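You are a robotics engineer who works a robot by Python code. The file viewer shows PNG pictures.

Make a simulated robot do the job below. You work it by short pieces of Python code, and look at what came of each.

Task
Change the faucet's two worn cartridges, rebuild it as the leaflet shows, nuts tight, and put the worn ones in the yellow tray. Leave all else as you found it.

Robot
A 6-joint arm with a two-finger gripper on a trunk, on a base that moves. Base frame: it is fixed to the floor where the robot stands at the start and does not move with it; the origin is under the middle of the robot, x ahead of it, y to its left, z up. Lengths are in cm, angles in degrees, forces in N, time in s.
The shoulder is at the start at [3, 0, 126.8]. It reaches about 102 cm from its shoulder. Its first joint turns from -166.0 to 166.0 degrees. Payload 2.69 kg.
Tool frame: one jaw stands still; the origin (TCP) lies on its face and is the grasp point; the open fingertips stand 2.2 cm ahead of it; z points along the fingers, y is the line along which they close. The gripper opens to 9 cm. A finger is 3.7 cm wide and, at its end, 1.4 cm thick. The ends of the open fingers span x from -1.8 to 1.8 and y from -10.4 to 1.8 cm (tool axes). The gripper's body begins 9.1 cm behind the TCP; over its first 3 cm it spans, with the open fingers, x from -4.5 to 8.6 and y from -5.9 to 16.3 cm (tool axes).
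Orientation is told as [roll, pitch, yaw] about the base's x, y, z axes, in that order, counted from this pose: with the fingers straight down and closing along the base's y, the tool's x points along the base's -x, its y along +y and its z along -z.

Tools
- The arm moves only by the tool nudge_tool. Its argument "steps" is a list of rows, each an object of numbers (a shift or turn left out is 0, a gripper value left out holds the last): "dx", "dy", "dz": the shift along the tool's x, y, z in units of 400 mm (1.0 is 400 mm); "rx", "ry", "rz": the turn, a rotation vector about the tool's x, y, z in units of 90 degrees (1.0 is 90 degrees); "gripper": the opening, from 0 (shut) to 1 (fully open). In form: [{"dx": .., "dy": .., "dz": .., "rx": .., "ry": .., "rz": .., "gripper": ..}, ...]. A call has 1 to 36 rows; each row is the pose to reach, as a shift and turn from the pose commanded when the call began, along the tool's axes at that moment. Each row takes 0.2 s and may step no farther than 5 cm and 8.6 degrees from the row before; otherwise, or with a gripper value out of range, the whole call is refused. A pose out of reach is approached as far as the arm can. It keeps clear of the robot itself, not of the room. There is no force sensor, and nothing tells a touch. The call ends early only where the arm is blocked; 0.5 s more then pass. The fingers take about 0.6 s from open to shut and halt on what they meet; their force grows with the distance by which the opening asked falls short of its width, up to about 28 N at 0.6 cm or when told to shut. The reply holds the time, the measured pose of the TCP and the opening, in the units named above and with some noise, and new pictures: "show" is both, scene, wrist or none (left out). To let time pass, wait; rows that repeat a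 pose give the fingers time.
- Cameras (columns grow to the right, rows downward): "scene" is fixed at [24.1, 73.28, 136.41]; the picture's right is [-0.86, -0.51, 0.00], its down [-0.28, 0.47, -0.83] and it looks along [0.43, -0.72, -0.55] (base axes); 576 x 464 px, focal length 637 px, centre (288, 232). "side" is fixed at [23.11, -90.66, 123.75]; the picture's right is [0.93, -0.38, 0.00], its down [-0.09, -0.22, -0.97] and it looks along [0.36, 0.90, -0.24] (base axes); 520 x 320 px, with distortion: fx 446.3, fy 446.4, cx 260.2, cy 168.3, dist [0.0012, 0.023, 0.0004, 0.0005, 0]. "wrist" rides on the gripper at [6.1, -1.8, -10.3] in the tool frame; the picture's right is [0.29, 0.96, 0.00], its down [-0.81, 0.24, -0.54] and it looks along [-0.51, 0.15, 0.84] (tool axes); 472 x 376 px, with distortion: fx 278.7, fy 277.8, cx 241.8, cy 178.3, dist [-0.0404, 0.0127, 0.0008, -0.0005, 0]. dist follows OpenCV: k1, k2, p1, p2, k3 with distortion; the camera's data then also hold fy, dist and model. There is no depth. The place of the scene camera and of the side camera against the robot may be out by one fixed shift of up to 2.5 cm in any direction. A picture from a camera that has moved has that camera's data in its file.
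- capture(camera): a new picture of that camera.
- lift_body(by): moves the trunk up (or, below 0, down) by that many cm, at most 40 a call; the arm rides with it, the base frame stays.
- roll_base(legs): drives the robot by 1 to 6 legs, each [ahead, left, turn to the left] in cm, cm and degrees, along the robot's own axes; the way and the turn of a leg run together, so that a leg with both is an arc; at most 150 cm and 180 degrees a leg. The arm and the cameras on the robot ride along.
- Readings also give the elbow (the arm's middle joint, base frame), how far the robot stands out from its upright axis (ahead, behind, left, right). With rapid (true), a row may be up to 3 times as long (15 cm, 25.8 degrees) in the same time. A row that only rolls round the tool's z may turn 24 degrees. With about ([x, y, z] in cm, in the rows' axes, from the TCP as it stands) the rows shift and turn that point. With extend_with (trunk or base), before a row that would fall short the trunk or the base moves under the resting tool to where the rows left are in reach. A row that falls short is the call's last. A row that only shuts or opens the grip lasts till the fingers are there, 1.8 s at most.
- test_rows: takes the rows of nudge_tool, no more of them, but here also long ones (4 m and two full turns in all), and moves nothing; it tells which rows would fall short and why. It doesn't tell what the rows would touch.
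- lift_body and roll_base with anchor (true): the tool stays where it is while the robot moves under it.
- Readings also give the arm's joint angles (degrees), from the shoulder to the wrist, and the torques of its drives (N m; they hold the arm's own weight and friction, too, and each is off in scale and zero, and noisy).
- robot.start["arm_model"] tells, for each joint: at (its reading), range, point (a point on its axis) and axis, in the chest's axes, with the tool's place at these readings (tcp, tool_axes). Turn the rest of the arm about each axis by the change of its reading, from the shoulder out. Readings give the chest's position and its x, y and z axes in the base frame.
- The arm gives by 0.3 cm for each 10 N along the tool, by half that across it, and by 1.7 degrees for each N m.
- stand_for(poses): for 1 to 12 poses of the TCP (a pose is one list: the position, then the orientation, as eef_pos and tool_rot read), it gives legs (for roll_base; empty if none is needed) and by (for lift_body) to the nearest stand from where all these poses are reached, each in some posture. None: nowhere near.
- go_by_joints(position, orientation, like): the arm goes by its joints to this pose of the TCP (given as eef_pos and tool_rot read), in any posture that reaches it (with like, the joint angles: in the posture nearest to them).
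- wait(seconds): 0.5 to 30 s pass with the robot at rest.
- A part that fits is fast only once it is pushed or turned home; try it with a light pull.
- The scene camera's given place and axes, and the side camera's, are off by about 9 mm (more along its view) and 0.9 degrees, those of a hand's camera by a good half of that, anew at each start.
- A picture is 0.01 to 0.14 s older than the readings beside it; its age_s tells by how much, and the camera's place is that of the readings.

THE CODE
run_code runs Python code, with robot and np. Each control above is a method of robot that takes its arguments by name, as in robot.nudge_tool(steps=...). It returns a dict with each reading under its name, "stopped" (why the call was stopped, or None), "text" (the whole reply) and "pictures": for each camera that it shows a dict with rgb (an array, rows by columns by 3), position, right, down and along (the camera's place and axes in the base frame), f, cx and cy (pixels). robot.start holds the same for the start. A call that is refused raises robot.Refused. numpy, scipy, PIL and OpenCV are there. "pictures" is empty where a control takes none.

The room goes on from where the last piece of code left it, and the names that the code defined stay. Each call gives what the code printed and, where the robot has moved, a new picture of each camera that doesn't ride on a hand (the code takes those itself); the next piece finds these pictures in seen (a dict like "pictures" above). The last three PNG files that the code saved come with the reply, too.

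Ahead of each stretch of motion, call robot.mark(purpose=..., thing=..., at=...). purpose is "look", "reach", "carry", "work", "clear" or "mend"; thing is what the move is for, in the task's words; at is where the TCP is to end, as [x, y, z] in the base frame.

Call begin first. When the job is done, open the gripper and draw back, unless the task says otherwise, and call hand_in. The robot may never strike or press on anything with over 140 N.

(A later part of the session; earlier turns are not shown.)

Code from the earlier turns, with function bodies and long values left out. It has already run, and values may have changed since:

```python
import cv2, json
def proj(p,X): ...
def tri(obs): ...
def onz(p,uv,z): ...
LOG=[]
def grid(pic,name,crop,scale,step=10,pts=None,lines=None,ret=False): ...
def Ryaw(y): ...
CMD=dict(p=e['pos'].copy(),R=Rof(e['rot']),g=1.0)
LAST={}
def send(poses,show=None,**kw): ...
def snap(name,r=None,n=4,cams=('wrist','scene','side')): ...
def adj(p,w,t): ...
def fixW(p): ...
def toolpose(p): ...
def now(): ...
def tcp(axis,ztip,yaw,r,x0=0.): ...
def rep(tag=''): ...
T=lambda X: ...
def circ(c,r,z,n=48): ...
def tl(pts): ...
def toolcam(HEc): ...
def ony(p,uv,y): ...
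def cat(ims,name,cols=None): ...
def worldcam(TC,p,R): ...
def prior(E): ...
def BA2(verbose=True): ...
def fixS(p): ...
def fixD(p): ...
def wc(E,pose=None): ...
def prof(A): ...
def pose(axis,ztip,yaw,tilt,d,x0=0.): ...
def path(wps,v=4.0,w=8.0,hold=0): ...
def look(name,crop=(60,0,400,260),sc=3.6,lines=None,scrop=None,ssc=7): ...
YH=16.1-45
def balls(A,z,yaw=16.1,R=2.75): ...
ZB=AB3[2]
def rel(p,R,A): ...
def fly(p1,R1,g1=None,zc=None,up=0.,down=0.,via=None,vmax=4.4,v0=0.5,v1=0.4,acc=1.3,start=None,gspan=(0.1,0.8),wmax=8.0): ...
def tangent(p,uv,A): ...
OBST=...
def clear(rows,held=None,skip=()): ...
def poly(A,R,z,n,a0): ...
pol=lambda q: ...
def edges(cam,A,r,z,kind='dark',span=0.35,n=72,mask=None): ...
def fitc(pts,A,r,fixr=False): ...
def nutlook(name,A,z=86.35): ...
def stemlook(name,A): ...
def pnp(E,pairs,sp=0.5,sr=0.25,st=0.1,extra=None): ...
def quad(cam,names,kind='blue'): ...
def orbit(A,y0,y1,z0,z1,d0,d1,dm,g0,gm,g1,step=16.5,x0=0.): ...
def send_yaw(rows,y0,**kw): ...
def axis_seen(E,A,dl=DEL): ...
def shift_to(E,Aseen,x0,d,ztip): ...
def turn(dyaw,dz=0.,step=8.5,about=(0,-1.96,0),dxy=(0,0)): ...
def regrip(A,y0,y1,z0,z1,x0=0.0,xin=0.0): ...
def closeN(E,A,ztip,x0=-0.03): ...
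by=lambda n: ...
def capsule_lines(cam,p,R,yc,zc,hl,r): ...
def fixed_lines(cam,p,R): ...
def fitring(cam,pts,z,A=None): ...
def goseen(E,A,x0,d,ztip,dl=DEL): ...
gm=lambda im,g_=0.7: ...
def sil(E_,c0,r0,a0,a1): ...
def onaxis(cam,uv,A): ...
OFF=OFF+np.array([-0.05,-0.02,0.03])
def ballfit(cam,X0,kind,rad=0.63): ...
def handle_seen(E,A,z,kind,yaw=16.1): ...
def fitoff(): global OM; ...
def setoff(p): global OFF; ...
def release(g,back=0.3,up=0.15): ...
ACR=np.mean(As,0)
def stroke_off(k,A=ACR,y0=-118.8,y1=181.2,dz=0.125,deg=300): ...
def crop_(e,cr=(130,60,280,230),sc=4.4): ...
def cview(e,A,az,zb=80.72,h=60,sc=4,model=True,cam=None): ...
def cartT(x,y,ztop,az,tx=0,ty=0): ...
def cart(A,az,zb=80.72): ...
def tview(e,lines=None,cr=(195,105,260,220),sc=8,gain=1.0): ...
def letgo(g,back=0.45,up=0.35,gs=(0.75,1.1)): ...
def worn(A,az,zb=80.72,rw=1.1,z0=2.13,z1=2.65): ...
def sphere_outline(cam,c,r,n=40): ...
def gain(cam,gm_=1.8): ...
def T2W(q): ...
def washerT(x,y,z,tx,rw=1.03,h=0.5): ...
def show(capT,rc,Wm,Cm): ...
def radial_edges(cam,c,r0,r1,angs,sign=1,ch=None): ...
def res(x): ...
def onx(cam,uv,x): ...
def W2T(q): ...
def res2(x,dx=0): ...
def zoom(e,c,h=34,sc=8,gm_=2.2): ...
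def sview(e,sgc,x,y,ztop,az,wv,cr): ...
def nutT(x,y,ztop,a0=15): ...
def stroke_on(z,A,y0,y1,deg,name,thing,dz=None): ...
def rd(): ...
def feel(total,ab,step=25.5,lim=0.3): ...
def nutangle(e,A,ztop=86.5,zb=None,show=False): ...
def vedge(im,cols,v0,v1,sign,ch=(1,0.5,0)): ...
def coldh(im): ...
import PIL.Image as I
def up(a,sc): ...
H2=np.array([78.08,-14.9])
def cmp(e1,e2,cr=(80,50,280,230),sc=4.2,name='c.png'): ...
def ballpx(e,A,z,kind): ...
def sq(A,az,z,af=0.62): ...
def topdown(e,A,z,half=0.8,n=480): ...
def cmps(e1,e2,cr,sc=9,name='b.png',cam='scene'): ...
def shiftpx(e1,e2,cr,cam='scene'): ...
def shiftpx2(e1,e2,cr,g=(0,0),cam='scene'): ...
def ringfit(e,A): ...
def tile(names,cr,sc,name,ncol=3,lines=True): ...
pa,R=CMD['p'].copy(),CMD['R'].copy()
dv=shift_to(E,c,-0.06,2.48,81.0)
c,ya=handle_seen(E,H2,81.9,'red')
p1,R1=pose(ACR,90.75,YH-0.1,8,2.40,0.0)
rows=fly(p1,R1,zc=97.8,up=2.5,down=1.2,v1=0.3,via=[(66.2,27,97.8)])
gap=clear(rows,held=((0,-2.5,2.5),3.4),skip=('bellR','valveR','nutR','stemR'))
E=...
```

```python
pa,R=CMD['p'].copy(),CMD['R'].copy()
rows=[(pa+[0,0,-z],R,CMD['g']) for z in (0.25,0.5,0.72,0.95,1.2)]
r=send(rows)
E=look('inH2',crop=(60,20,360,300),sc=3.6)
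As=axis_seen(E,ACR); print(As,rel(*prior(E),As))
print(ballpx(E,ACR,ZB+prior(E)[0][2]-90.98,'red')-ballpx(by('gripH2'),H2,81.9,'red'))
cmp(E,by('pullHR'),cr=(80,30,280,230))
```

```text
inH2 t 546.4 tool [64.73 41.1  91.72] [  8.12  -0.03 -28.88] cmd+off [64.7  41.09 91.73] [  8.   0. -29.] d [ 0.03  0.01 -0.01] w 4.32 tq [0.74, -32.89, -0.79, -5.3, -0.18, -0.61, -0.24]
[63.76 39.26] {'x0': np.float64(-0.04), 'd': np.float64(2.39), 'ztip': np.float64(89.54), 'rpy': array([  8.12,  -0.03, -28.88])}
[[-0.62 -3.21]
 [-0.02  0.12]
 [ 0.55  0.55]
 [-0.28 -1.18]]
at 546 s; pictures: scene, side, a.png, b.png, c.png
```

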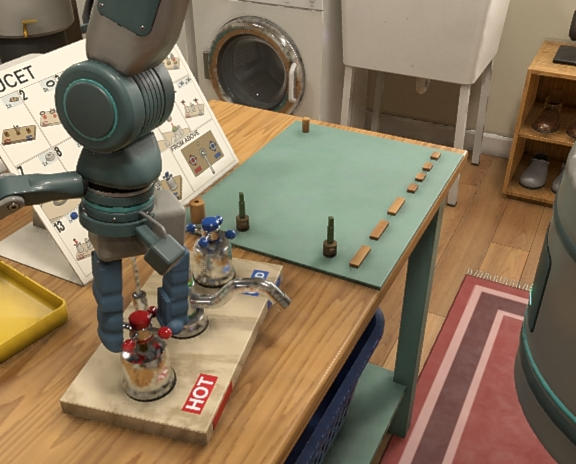

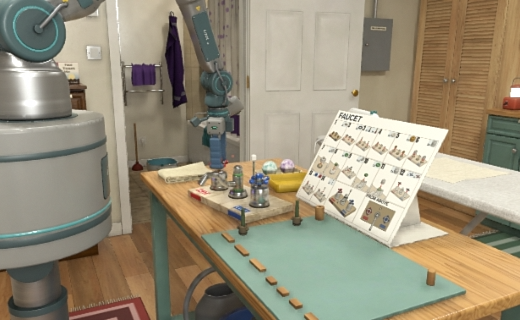

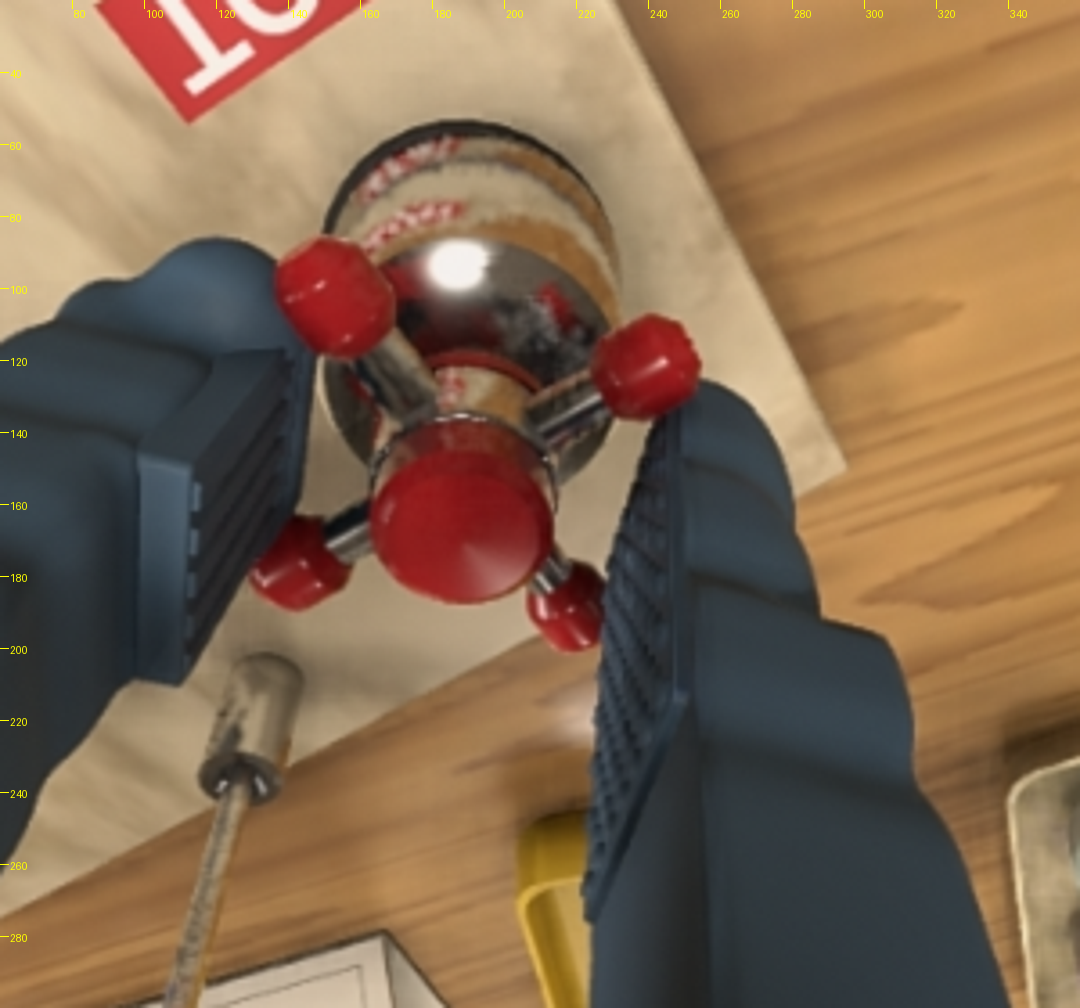

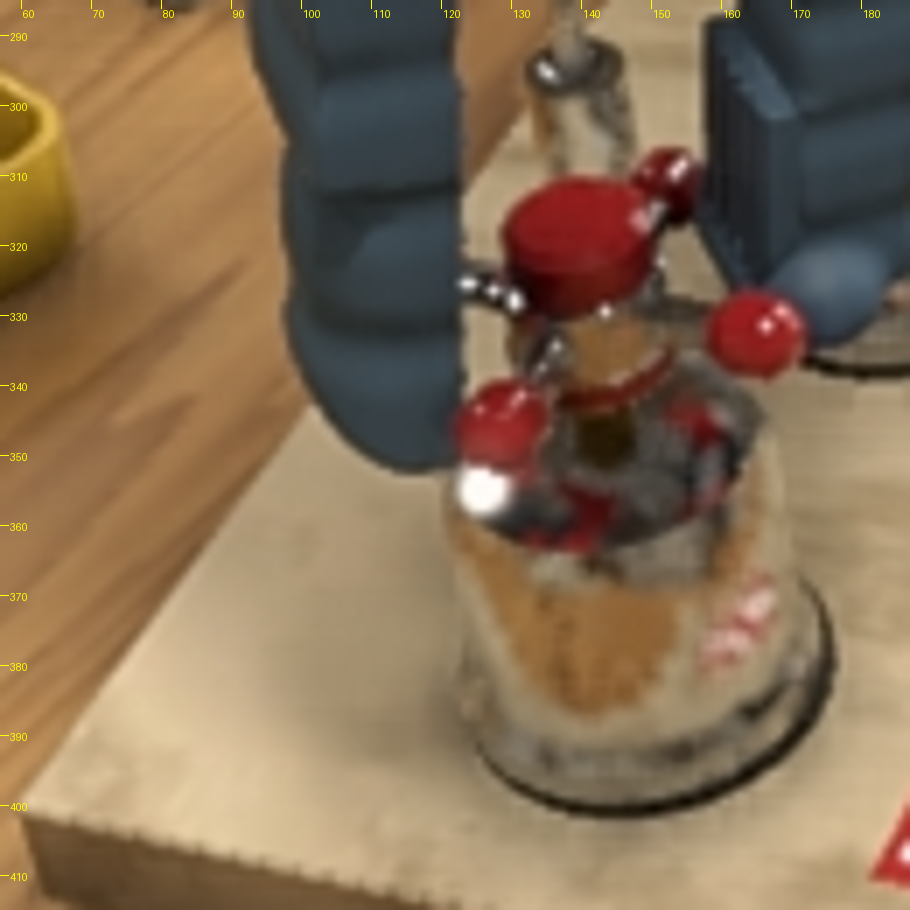

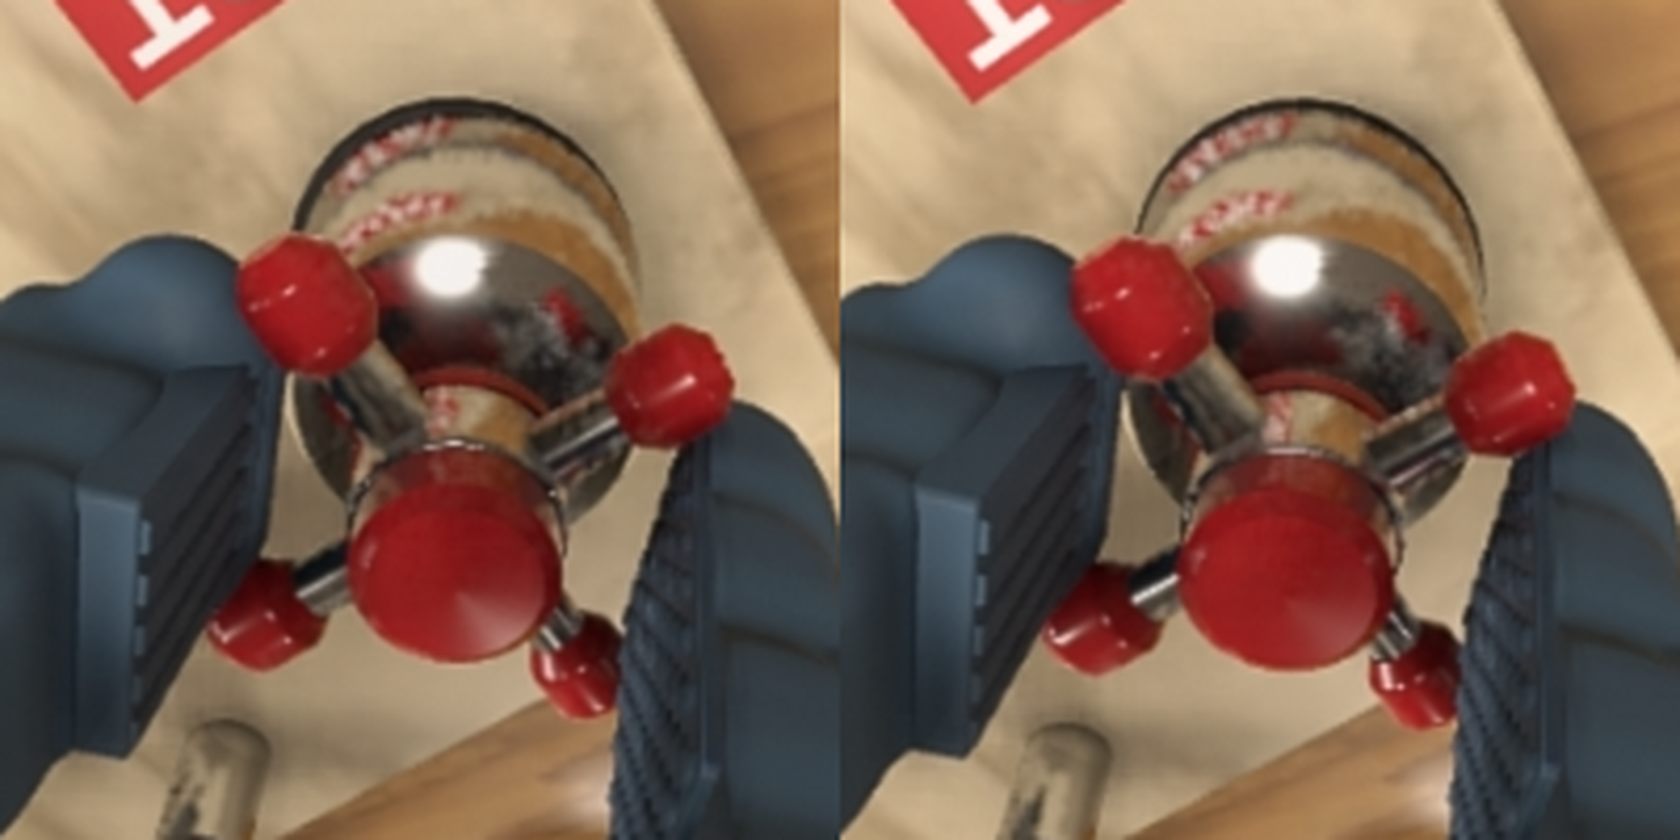

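```python
pa,R=CMD['p'].copy(),CMD['R'].copy()
robot.mark(purpose='work',thing='hot handle',at=[float(x) for x in pa+OFF-[0,0,0.75]])
rows=[(pa+[0,0,-z],R,CMD['g']) for z in (0.4,0.8,1.15,1.42,1.6,1.6)]
r=send(rows)
E=look('homeH2',crop=(60,20,360,300),sc=3.6)
for n in ['rolled','aboveHR','gripHR','inH2']:
    try: print(n,'cap',shiftpx2(E,by(n),(130,316,150,334) if n!='inH2' else (130,310,150,328),(0,0) if n!='inH2' else (0,5)))
    except Exception as ex: print(n,'x')
cmp(E,by('gripHR'),cr=(80,30,280,230)); cmps(E,by('gripHR'),(100,300,190,405),sc=8.5)
```

```text
homeH2 t 547.8 tool [64.7  41.14 91.05] [  7.43  -0.12 -28.95] cmd+off [64.7  41.09 90.13] [  8.   0. -29.] d [0.01 0.05 0.92] w 4.32 tq [0.45, -20.35, -0.94, -3.06, -0.17, -0.95, -0.29]
rolled cap [ 0.44 -0.19  0.93]
aboveHR cap [ 0.13 -0.39  0.96]
gripHR cap [-0.69  0.37  0.95]
inH2 cap [0.84 5.58 0.96]
at 548 s; pictures: scene, side, a.png, c.png, b.png
```

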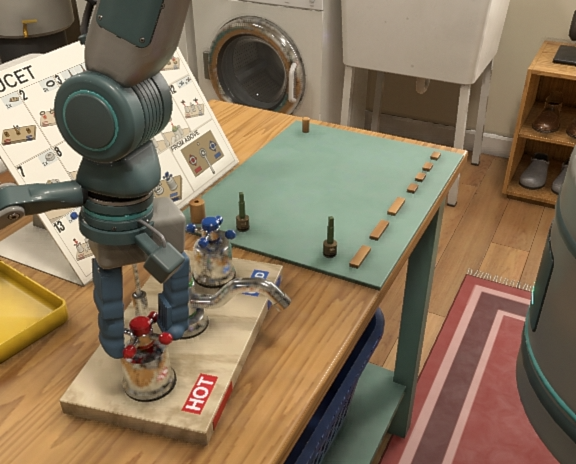

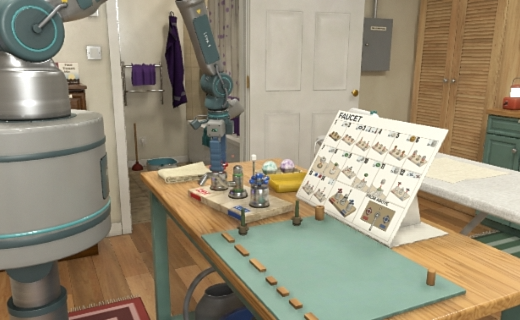

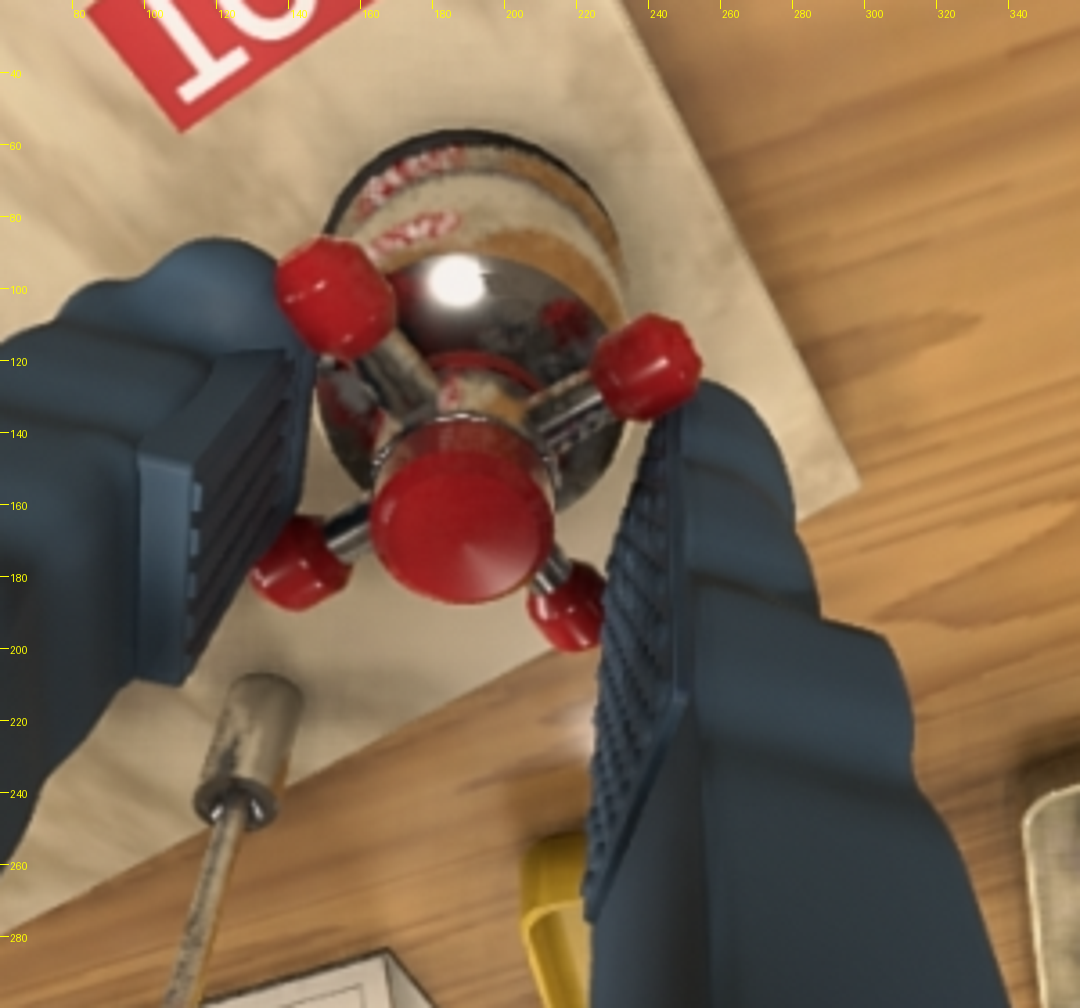

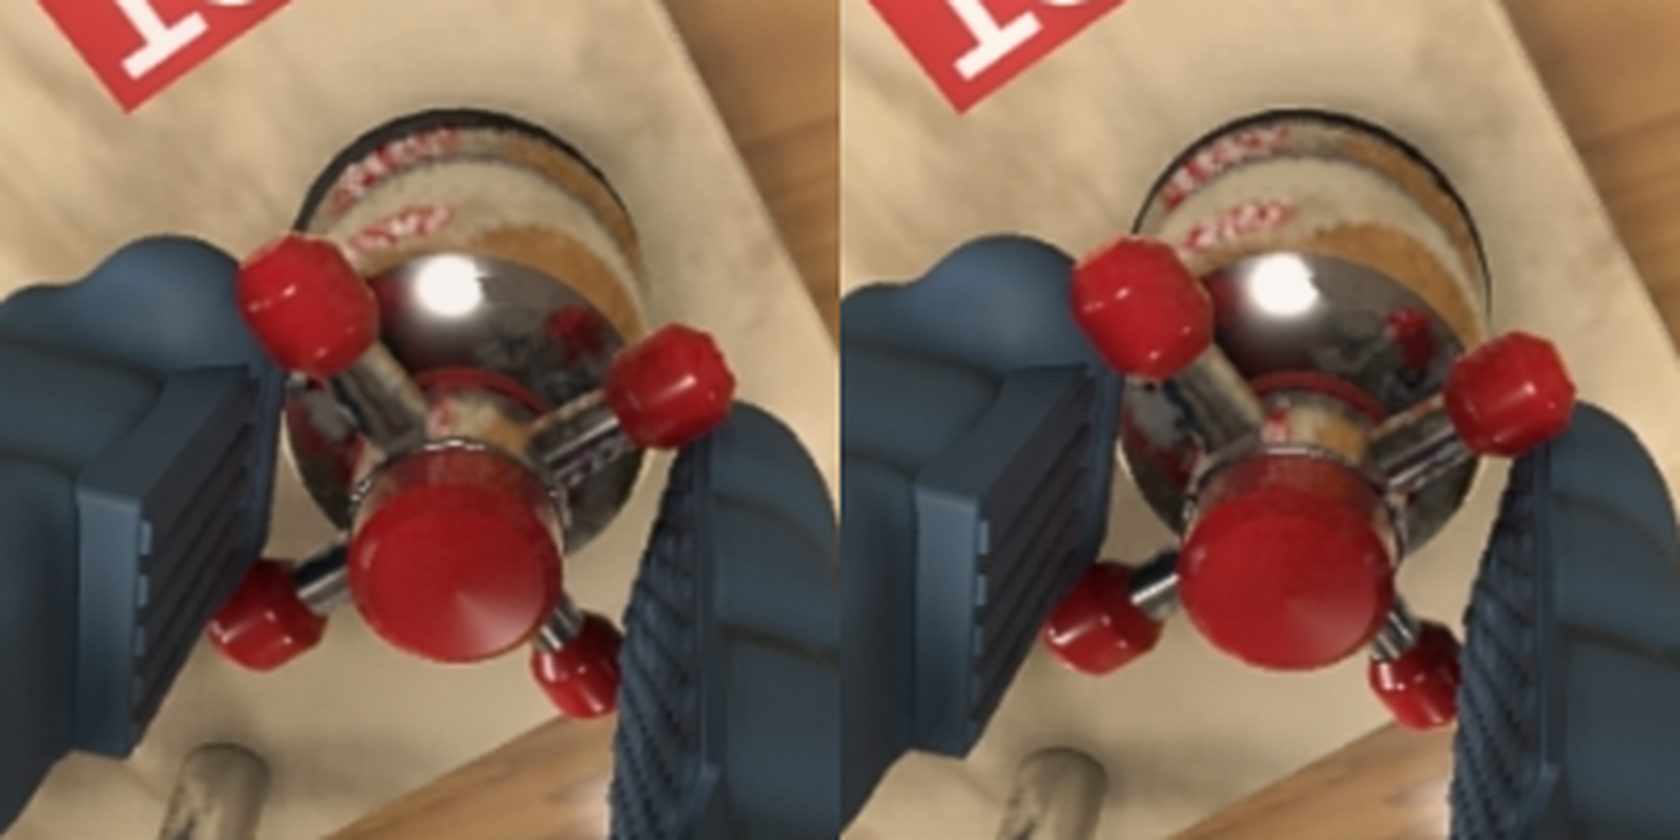

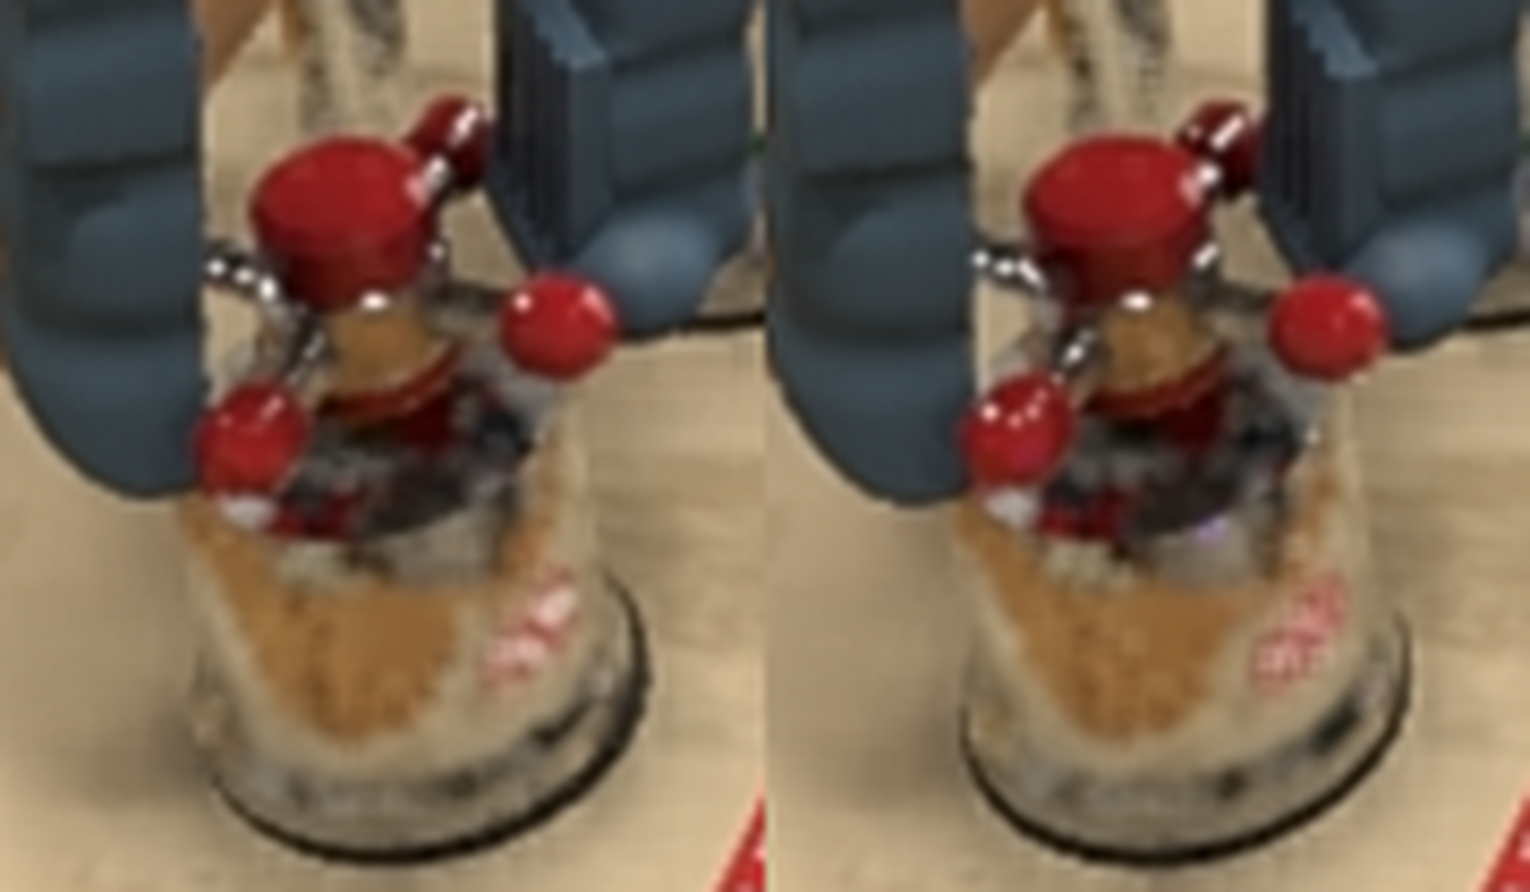

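```python
s=fixS(E['scene']); k=proj(s,np.r_[ACR,91.])[0]-proj(s,np.r_[ACR,90.])[0]; print(k)
zd=by('inH2')['cmd'][0][2]-5.58/abs(k[1]); print(zd+OFF[2])
pa,R=CMD['p'].copy(),CMD['R'].copy()
r=send([(np.r_[pa[:2],zd+z],R,CMD['g']) for z in (-0.1,0.3,0.41)])
E=snap('tugH2',n=8); p,Rr=prior(E); print(p,p-CMD['p']-OFF,E['tq'])
for n in ['homeH2','rolled']:
    print(n,'cap',shiftpx2(E,by(n),(130,316,150,334)))
print('finger',shiftpx2(E,by('homeH2'),(95,320,122,362)))
cmps(E,by('homeH2'),(100,300,190,405),sc=8.5)
```

```text
[-1.24 -7.23]
90.95638837955629
[64.74 41.12 91.38] [0.04 0.04 0.01] [0.64, -34.24, -0.19, -5.6, -0.13, -0.42, -0.3]
homeH2 cap [-0.15 -2.35  0.97]
rolled cap [ 0.25 -2.53  0.93]
finger [-0.23 -2.2   0.99]
at 549 s; pictures: scene, side, b.png
```

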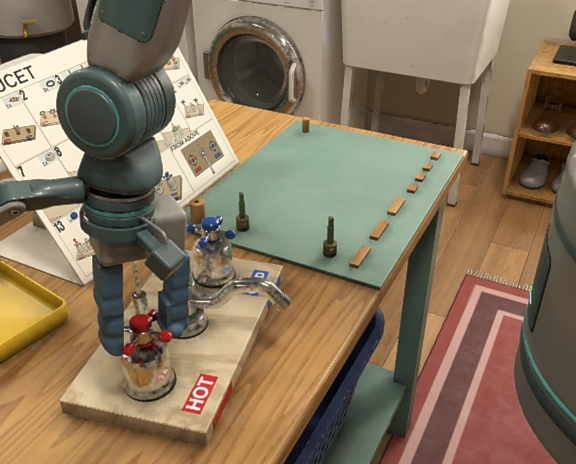

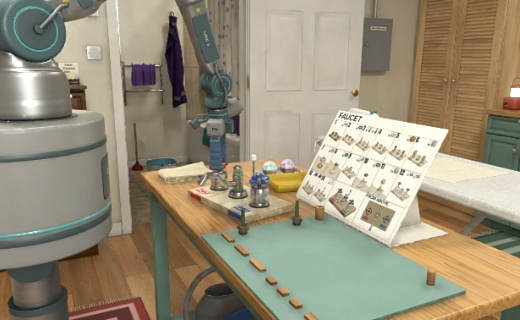

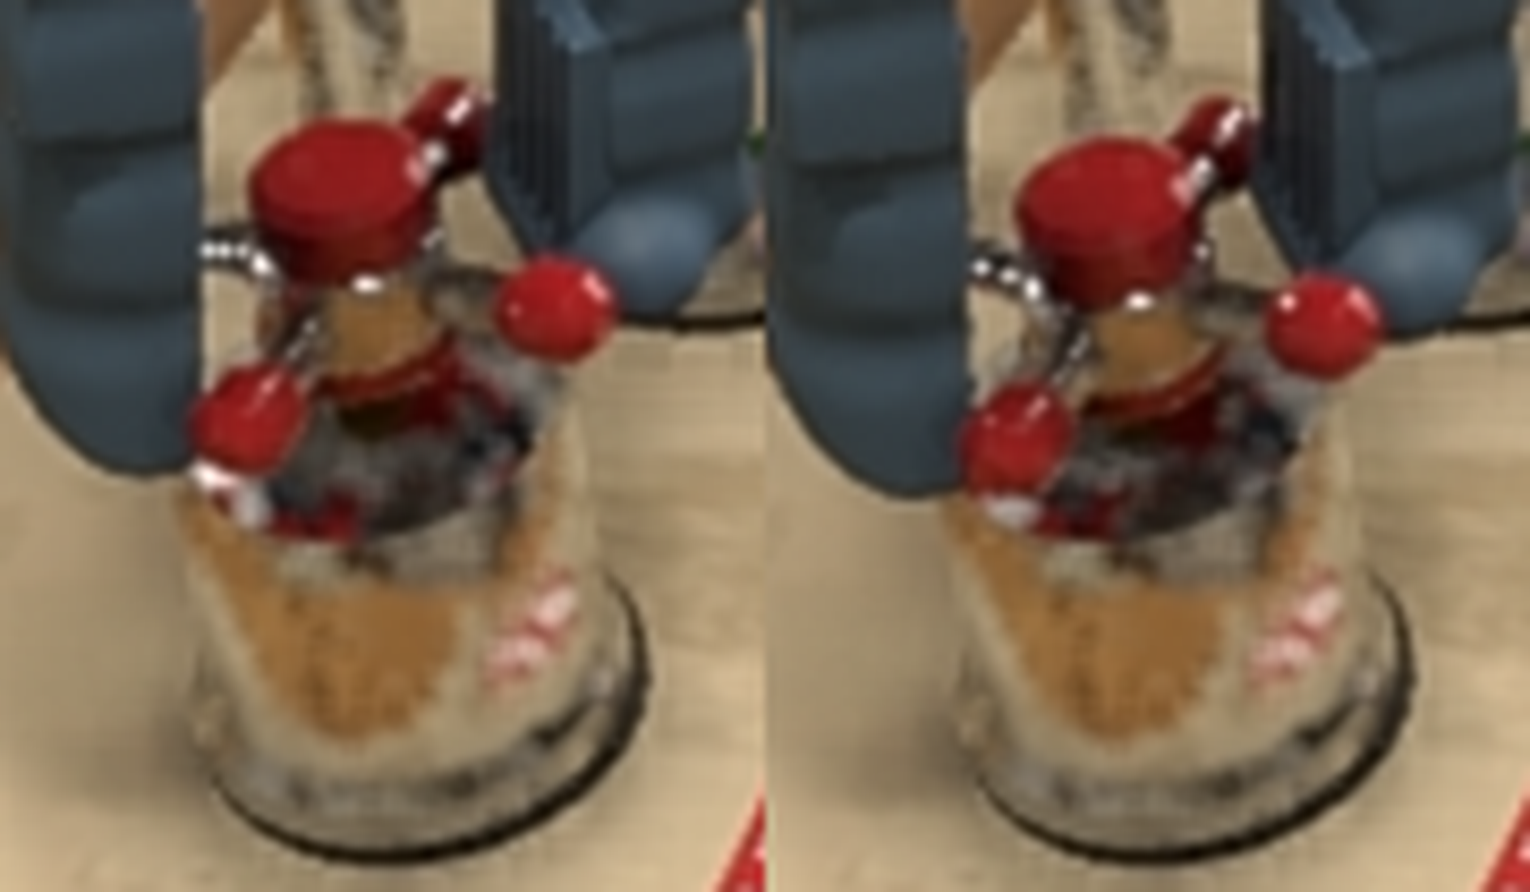

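```python
pa,R=CMD['p'].copy(),CMD['R'].copy()
rows=[(np.r_[pa[:2],zd+z],R,CMD['g']) for z in (1.0,1.6,2.0,2.0,1.65,1.3,0.9,0.45,0.0,-0.4,-0.7,-0.9,-0.9)]
r=send(rows)
E=snap('homeH2b',n=8); p,Rr=prior(E); print(p,p-CMD['p']-OFF,E['tq'])
sh=shiftpx2(E,by('homeH2'),(130,316,150,334)); print('cap',sh)
if abs(sh[1])<0.5:
    r=send([(np.r_[pa[:2],zd+z],R,CMD['g']) for z in (-0.25,0.1,0.18)])
    E=snap('tugH2b',n=8); p,Rr=prior(E); print(p,p-CMD['p']-OFF,E['tq'])
    for n in ['homeH2b','rolled']:
        print(n,'cap',shiftpx2(E,by(n),(130,316,150,334)))
    print('finger',shiftpx2(E,by('homeH2b'),(95,320,122,362)))
cmps(E,by('homeH2'),(100,300,190,405),sc=8.5)
```

```text
[64.67 41.04 90.93] [-0.03 -0.04  0.87] [0.25, -17.39, -0.42, -1.42, -0.26, -0.54, -0.3]
cap [-0.63 -0.02  0.98]
[64.7  41.09 91.08] [ 0.01  0.01 -0.06] [-0.46, -34.26, -1.11, -5.47, -0.07, -0.58, -0.21]
homeH2b cap [ 0.49 -0.57  0.98]
rolled cap [ 0.18 -0.54  0.94]
finger [ 0.38 -0.57  1.  ]
at 552 s; pictures: scene, side, b.png
```

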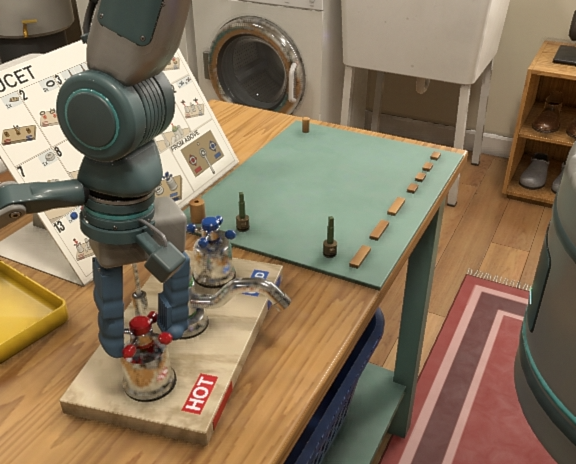

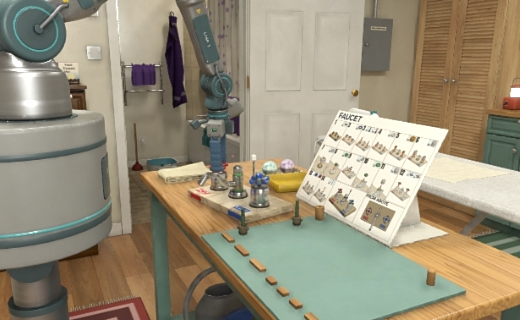

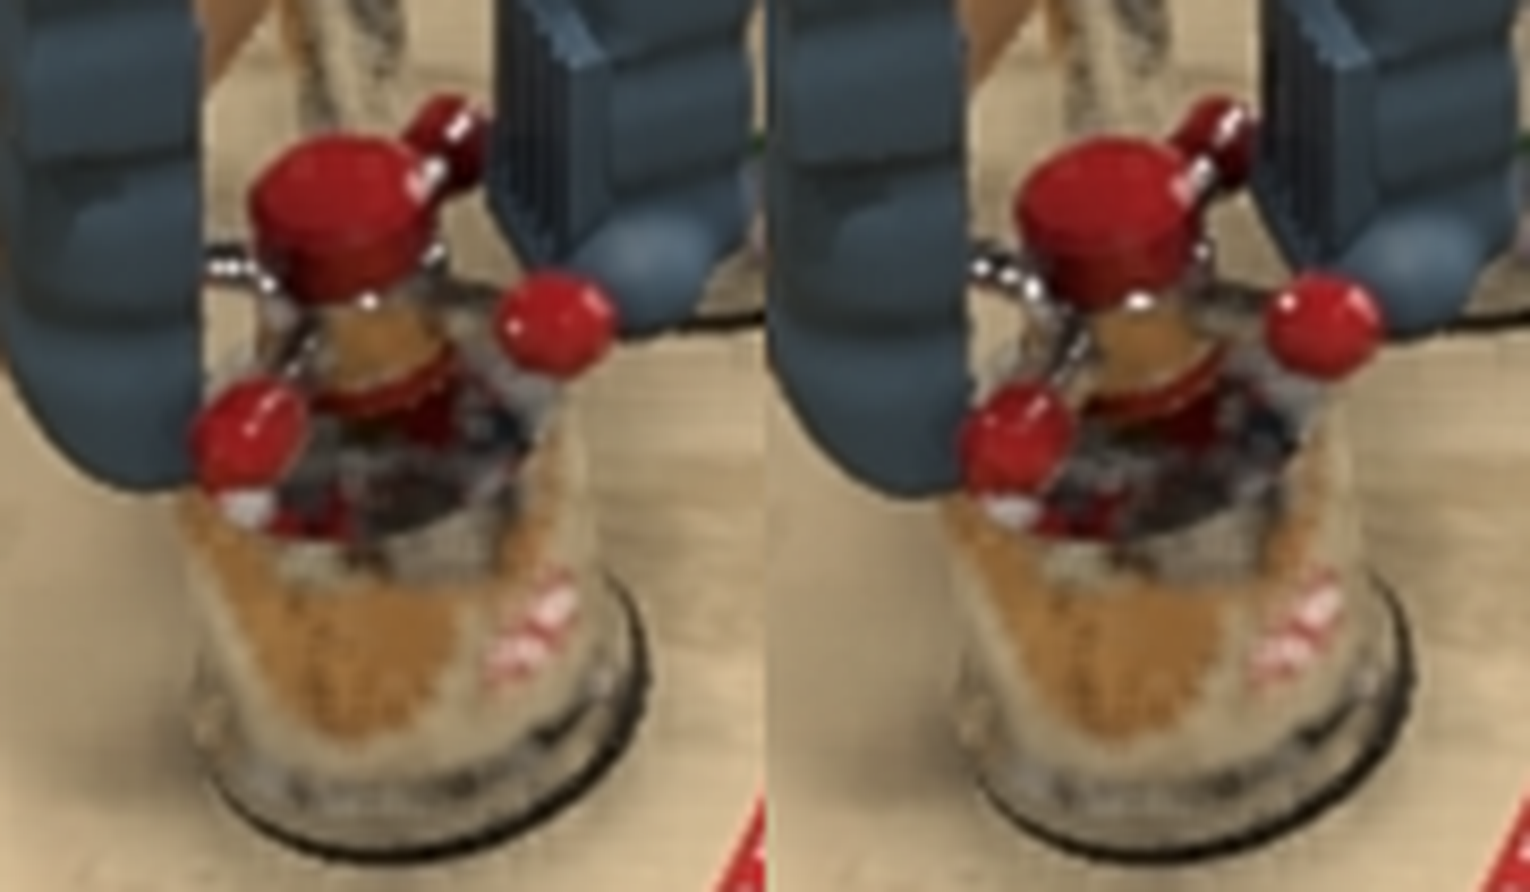

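```python
def yel(e):
    im=e['wrist']['rgb'].astype(np.float32); r_,g_,b_=im[...,0],im[...,1],im[...,2]
    m=(g_>0.72*r_)&(b_<0.35*g_)&(r_>90); m[:200]=0; return m.sum()
sc_=sorted([(yel(e),i,e['name']) for i,e in enumerate(LOG) if 'wrist' in e],reverse=True)[:14]; print(sc_)
ims=[]
for _,i,n in sc_[:6]:
    im=np.clip(LOG[i]['wrist']['rgb'],0,255).astype(np.uint8).copy(); cv2.putText(im,f'{i} {n}',(5,20),0,0.6,(255,255,0),2); ims.append(im)
up(np.concatenate([np.concatenate(ims[:3],1),np.concatenate(ims[3:],1)],0),1.35).save('a.png')
e=by('preH2'); grid(fixD(e['side']),'b.png',(240,140,340,210),12,10); grid(fixS(e['scene']),'c.png',(0,230,130,380),8,10)
```

```text
[(np.int64(11159), 126, 'cfeel'), (np.int64(9172), 9, 'preB'), (np.int64(9051), 11, 'pullB'), (np.int64(9010), 156, 'lowB1'), (np.int64(8780), 157, 'homeB1'), (np.int64(8780), 155, 'aboveB1'), (np.int64(8684), 10, 'gripB'), (np.int64(8188), 26, 'n538'), (np.int64(7911), 41, 'n1461'), (np.int64(7809), 125, 'c1430'), (np.int64(7676), 4, 'preH'), (np.int64(7428), 5, 'gripH'), (np.int64(7357), 166, 'tugH1c'), (np.int64(7343), 165, 'homeH1b')]
at 552 s; pictures: a.png, b.png, c.png
```

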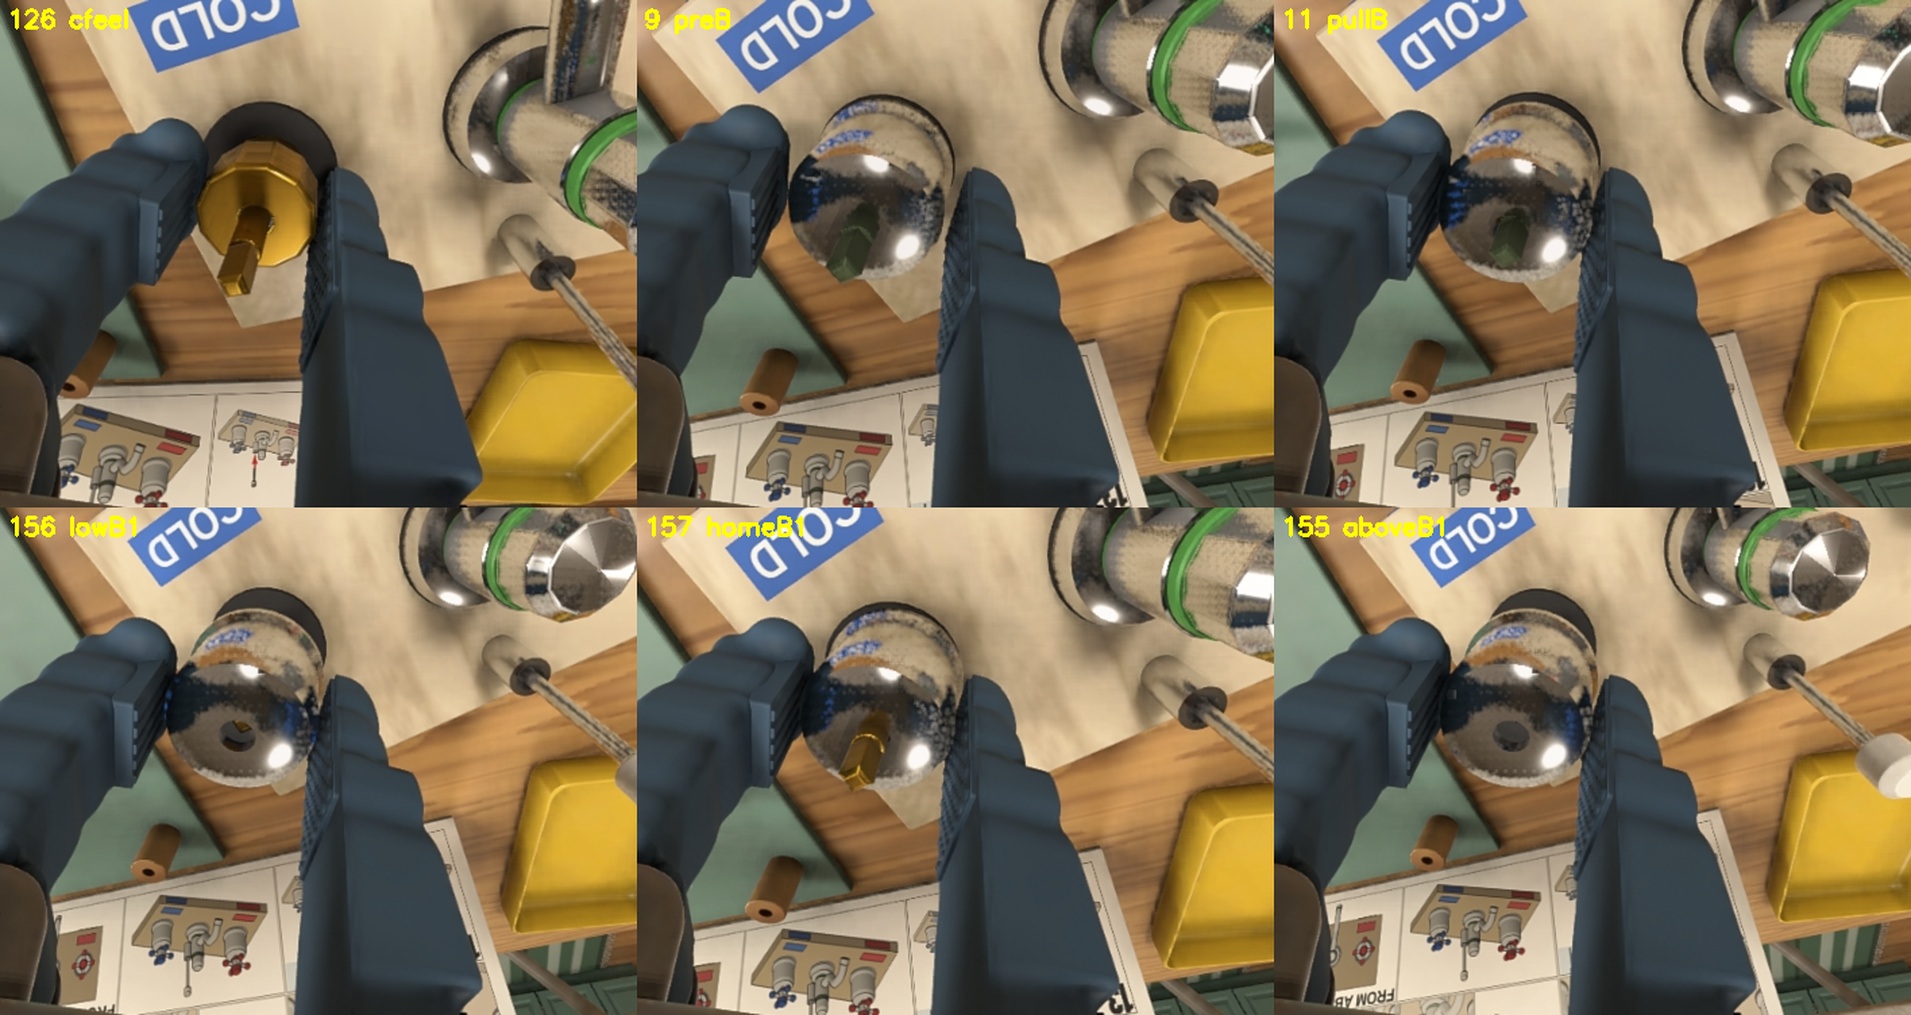

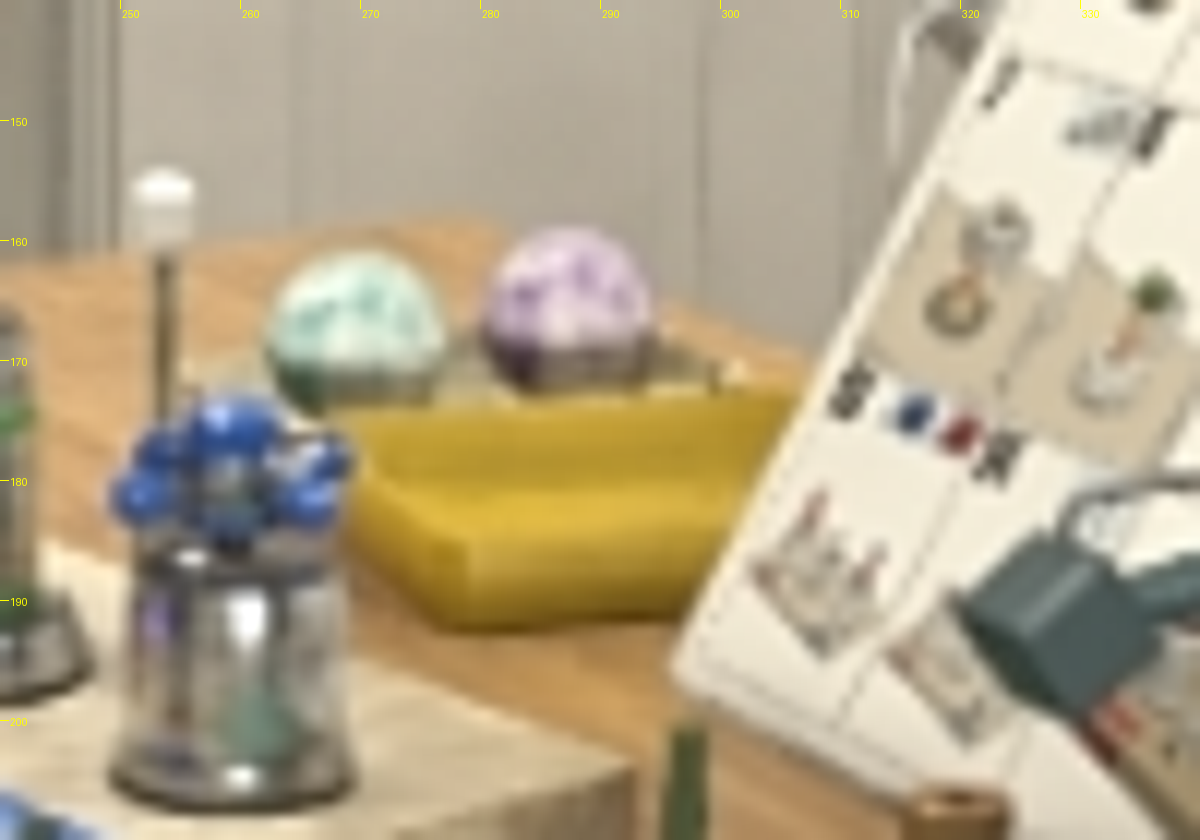

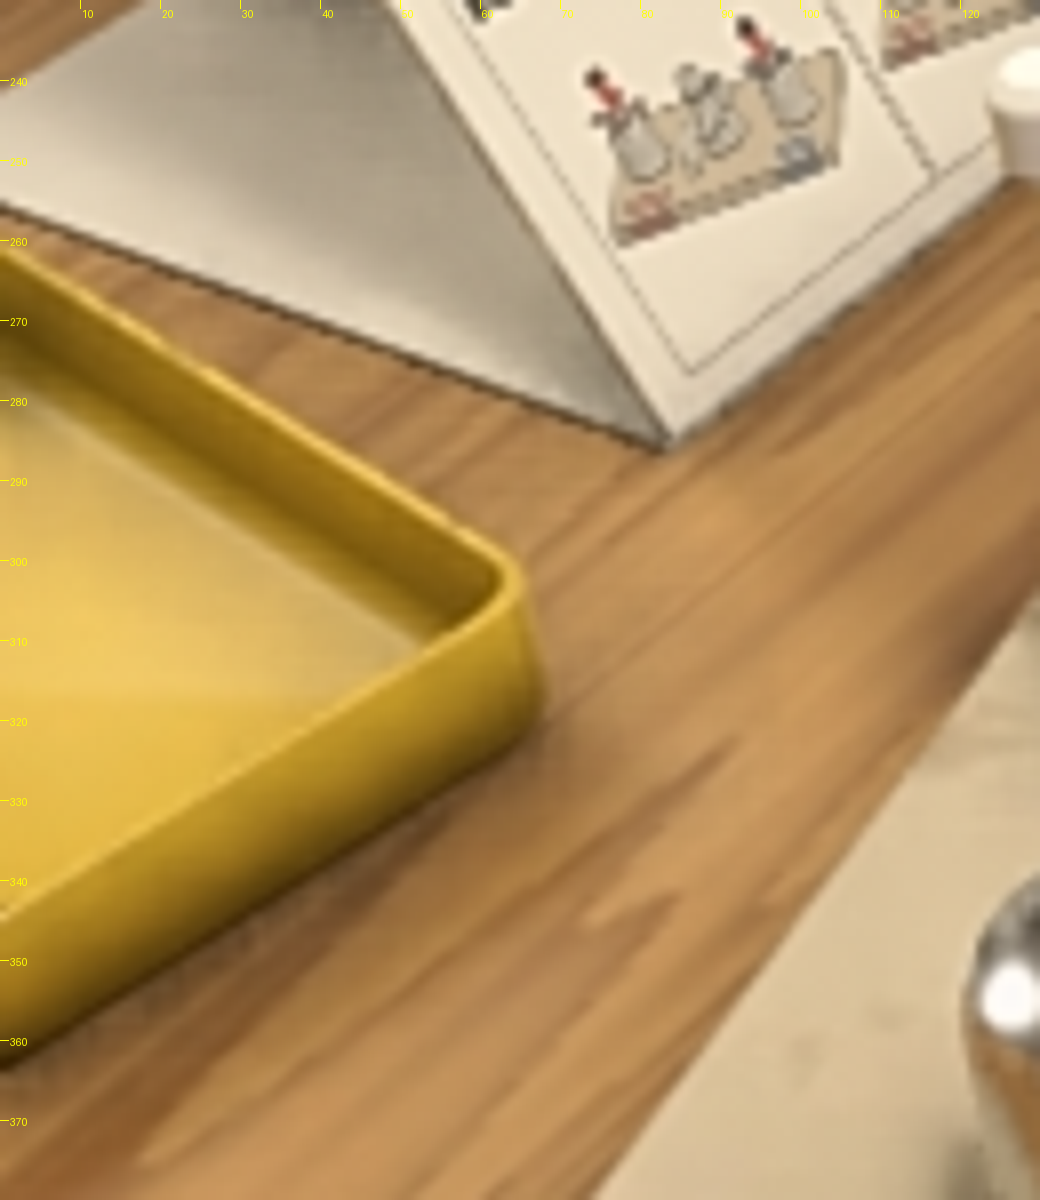

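```python
e=by('preH2'); S=fixS(e['scene']); D=fixD(e['side']); W=wc(by('aboveB1')); W2=wc(by('cfeel')); W3=wc(by('aboveH2'))
print('rim corner',tri([(S,(64.5,301.5)),(D,(278.5,185))]))
print('base corner',tri([(S,(67.5,319)),(D,(278.5,192.3))]))
print('leaflet corner',tri([(S,(84,285)),(D,(296,196))]))
for z in (83,83.5):
    print(z,[np.round(onz(S,uv,z)[:2],1) for uv in [(0,261),(61,298),(64,303),(0,344)]])
print('foot',[np.round(onz(S,uv,80.4)[:2],1) for uv in [(65,322),(0,363),(83,286),(0,256)]])
# top-down rectified views at rim height
def rect(cam,z,x0=70,x1=110,y0=22,y1=62,k=18):
    xs=np.arange(x0,x1,1/k); ys=np.arange(y1,y0,-1/k); XX,YY=np.meshgrid(xs,ys)
    uv=proj(cam,np.c_[XX.ravel(),YY.ravel(),np.full(XX.size,z)])
    im=cv2.remap(cam['rgb'].astype(np.float32),(uv[:,0]-.5).reshape(XX.shape).astype(np.float32),(uv[:,1]-.5).reshape(XX.shape).astype(np.float32),cv2.INTER_LINEAR)
    im=np.clip(im,0,255).astype(np.uint8).copy()
    for x in range(x0,x1,5): cv2.line(im,(int((x-x0)*k),0),(int((x-x0)*k),im.shape[0]),(0,255,0),1); cv2.putText(im,str(x),(int((x-x0)*k)+2,14),0,0.5,(255,255,255),1)
    for y in range((y0//5+1)*5,y1,5): cv2.line(im,(0,int((y1-y)*k)),(im.shape[1],int((y1-y)*k)),(0,255,0),1); cv2.putText(im,str(y),(2,int((y1-y)*k)-2),0,0.5,(255,255,255),1)
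    return im
I.fromarray(np.concatenate([rect(c_,83.3,k=15) for c_ in (S,W2,W)],1)).save('a.png')
print(LAST['r']['text'])
```

```text
rim corner (array([81.91, 34.68, 82.83]), [0.06, 0.06])
base corner (array([81.95, 34.91, 80.2 ]), [0.1, 0.1])
leaflet corner (array([85.22, 28.85, 80.38]), [0.07, 0.07])
83 [array([96.3, 33.3]), array([82.7, 34.5]), array([81.6, 35. ]), array([82.3, 44.2])]
83.5 [array([95.6, 33.7]), array([82.2, 34.9]), array([81.1, 35.4]), array([81.7, 44.5])]
foot [array([81.4, 35.7]), array([82.4, 44.9]), array([85. , 29.2]), array([100.9,  30.4])]
t: 552.2
eef_pos: [64.73, 41.16, 91.15]
tool_rot: [8.0, -0.2, -29.1]
width: 4.27
joint angles: [-27.0, 53.6, 0.0, 104.4, 16.2, 15.7, 40.5]
joint torques: [-0.46, -34.26, -1.11, -5.47, -0.07, -0.58, -0.21]
elbow: [46.86, 29.99, 147.68]
joints allow a turn about the tool's z of: [130.0, -210.0]
trunk travel left (down, up): [-33.7, 20.3]
robot x, y, heading: [12.5, 14.01, -0.4]
stands out: [64.3, 27.0, 41.0, 27.0]
chest position: [13.16, 14.46, 127.25]
chest axes: [[1.0, -0.0021, -0.0033], [0.0021, 1.0, -0.0016], [0.0033, 0.0016, 1.0]]
at 552 s; pictures: a.png
```

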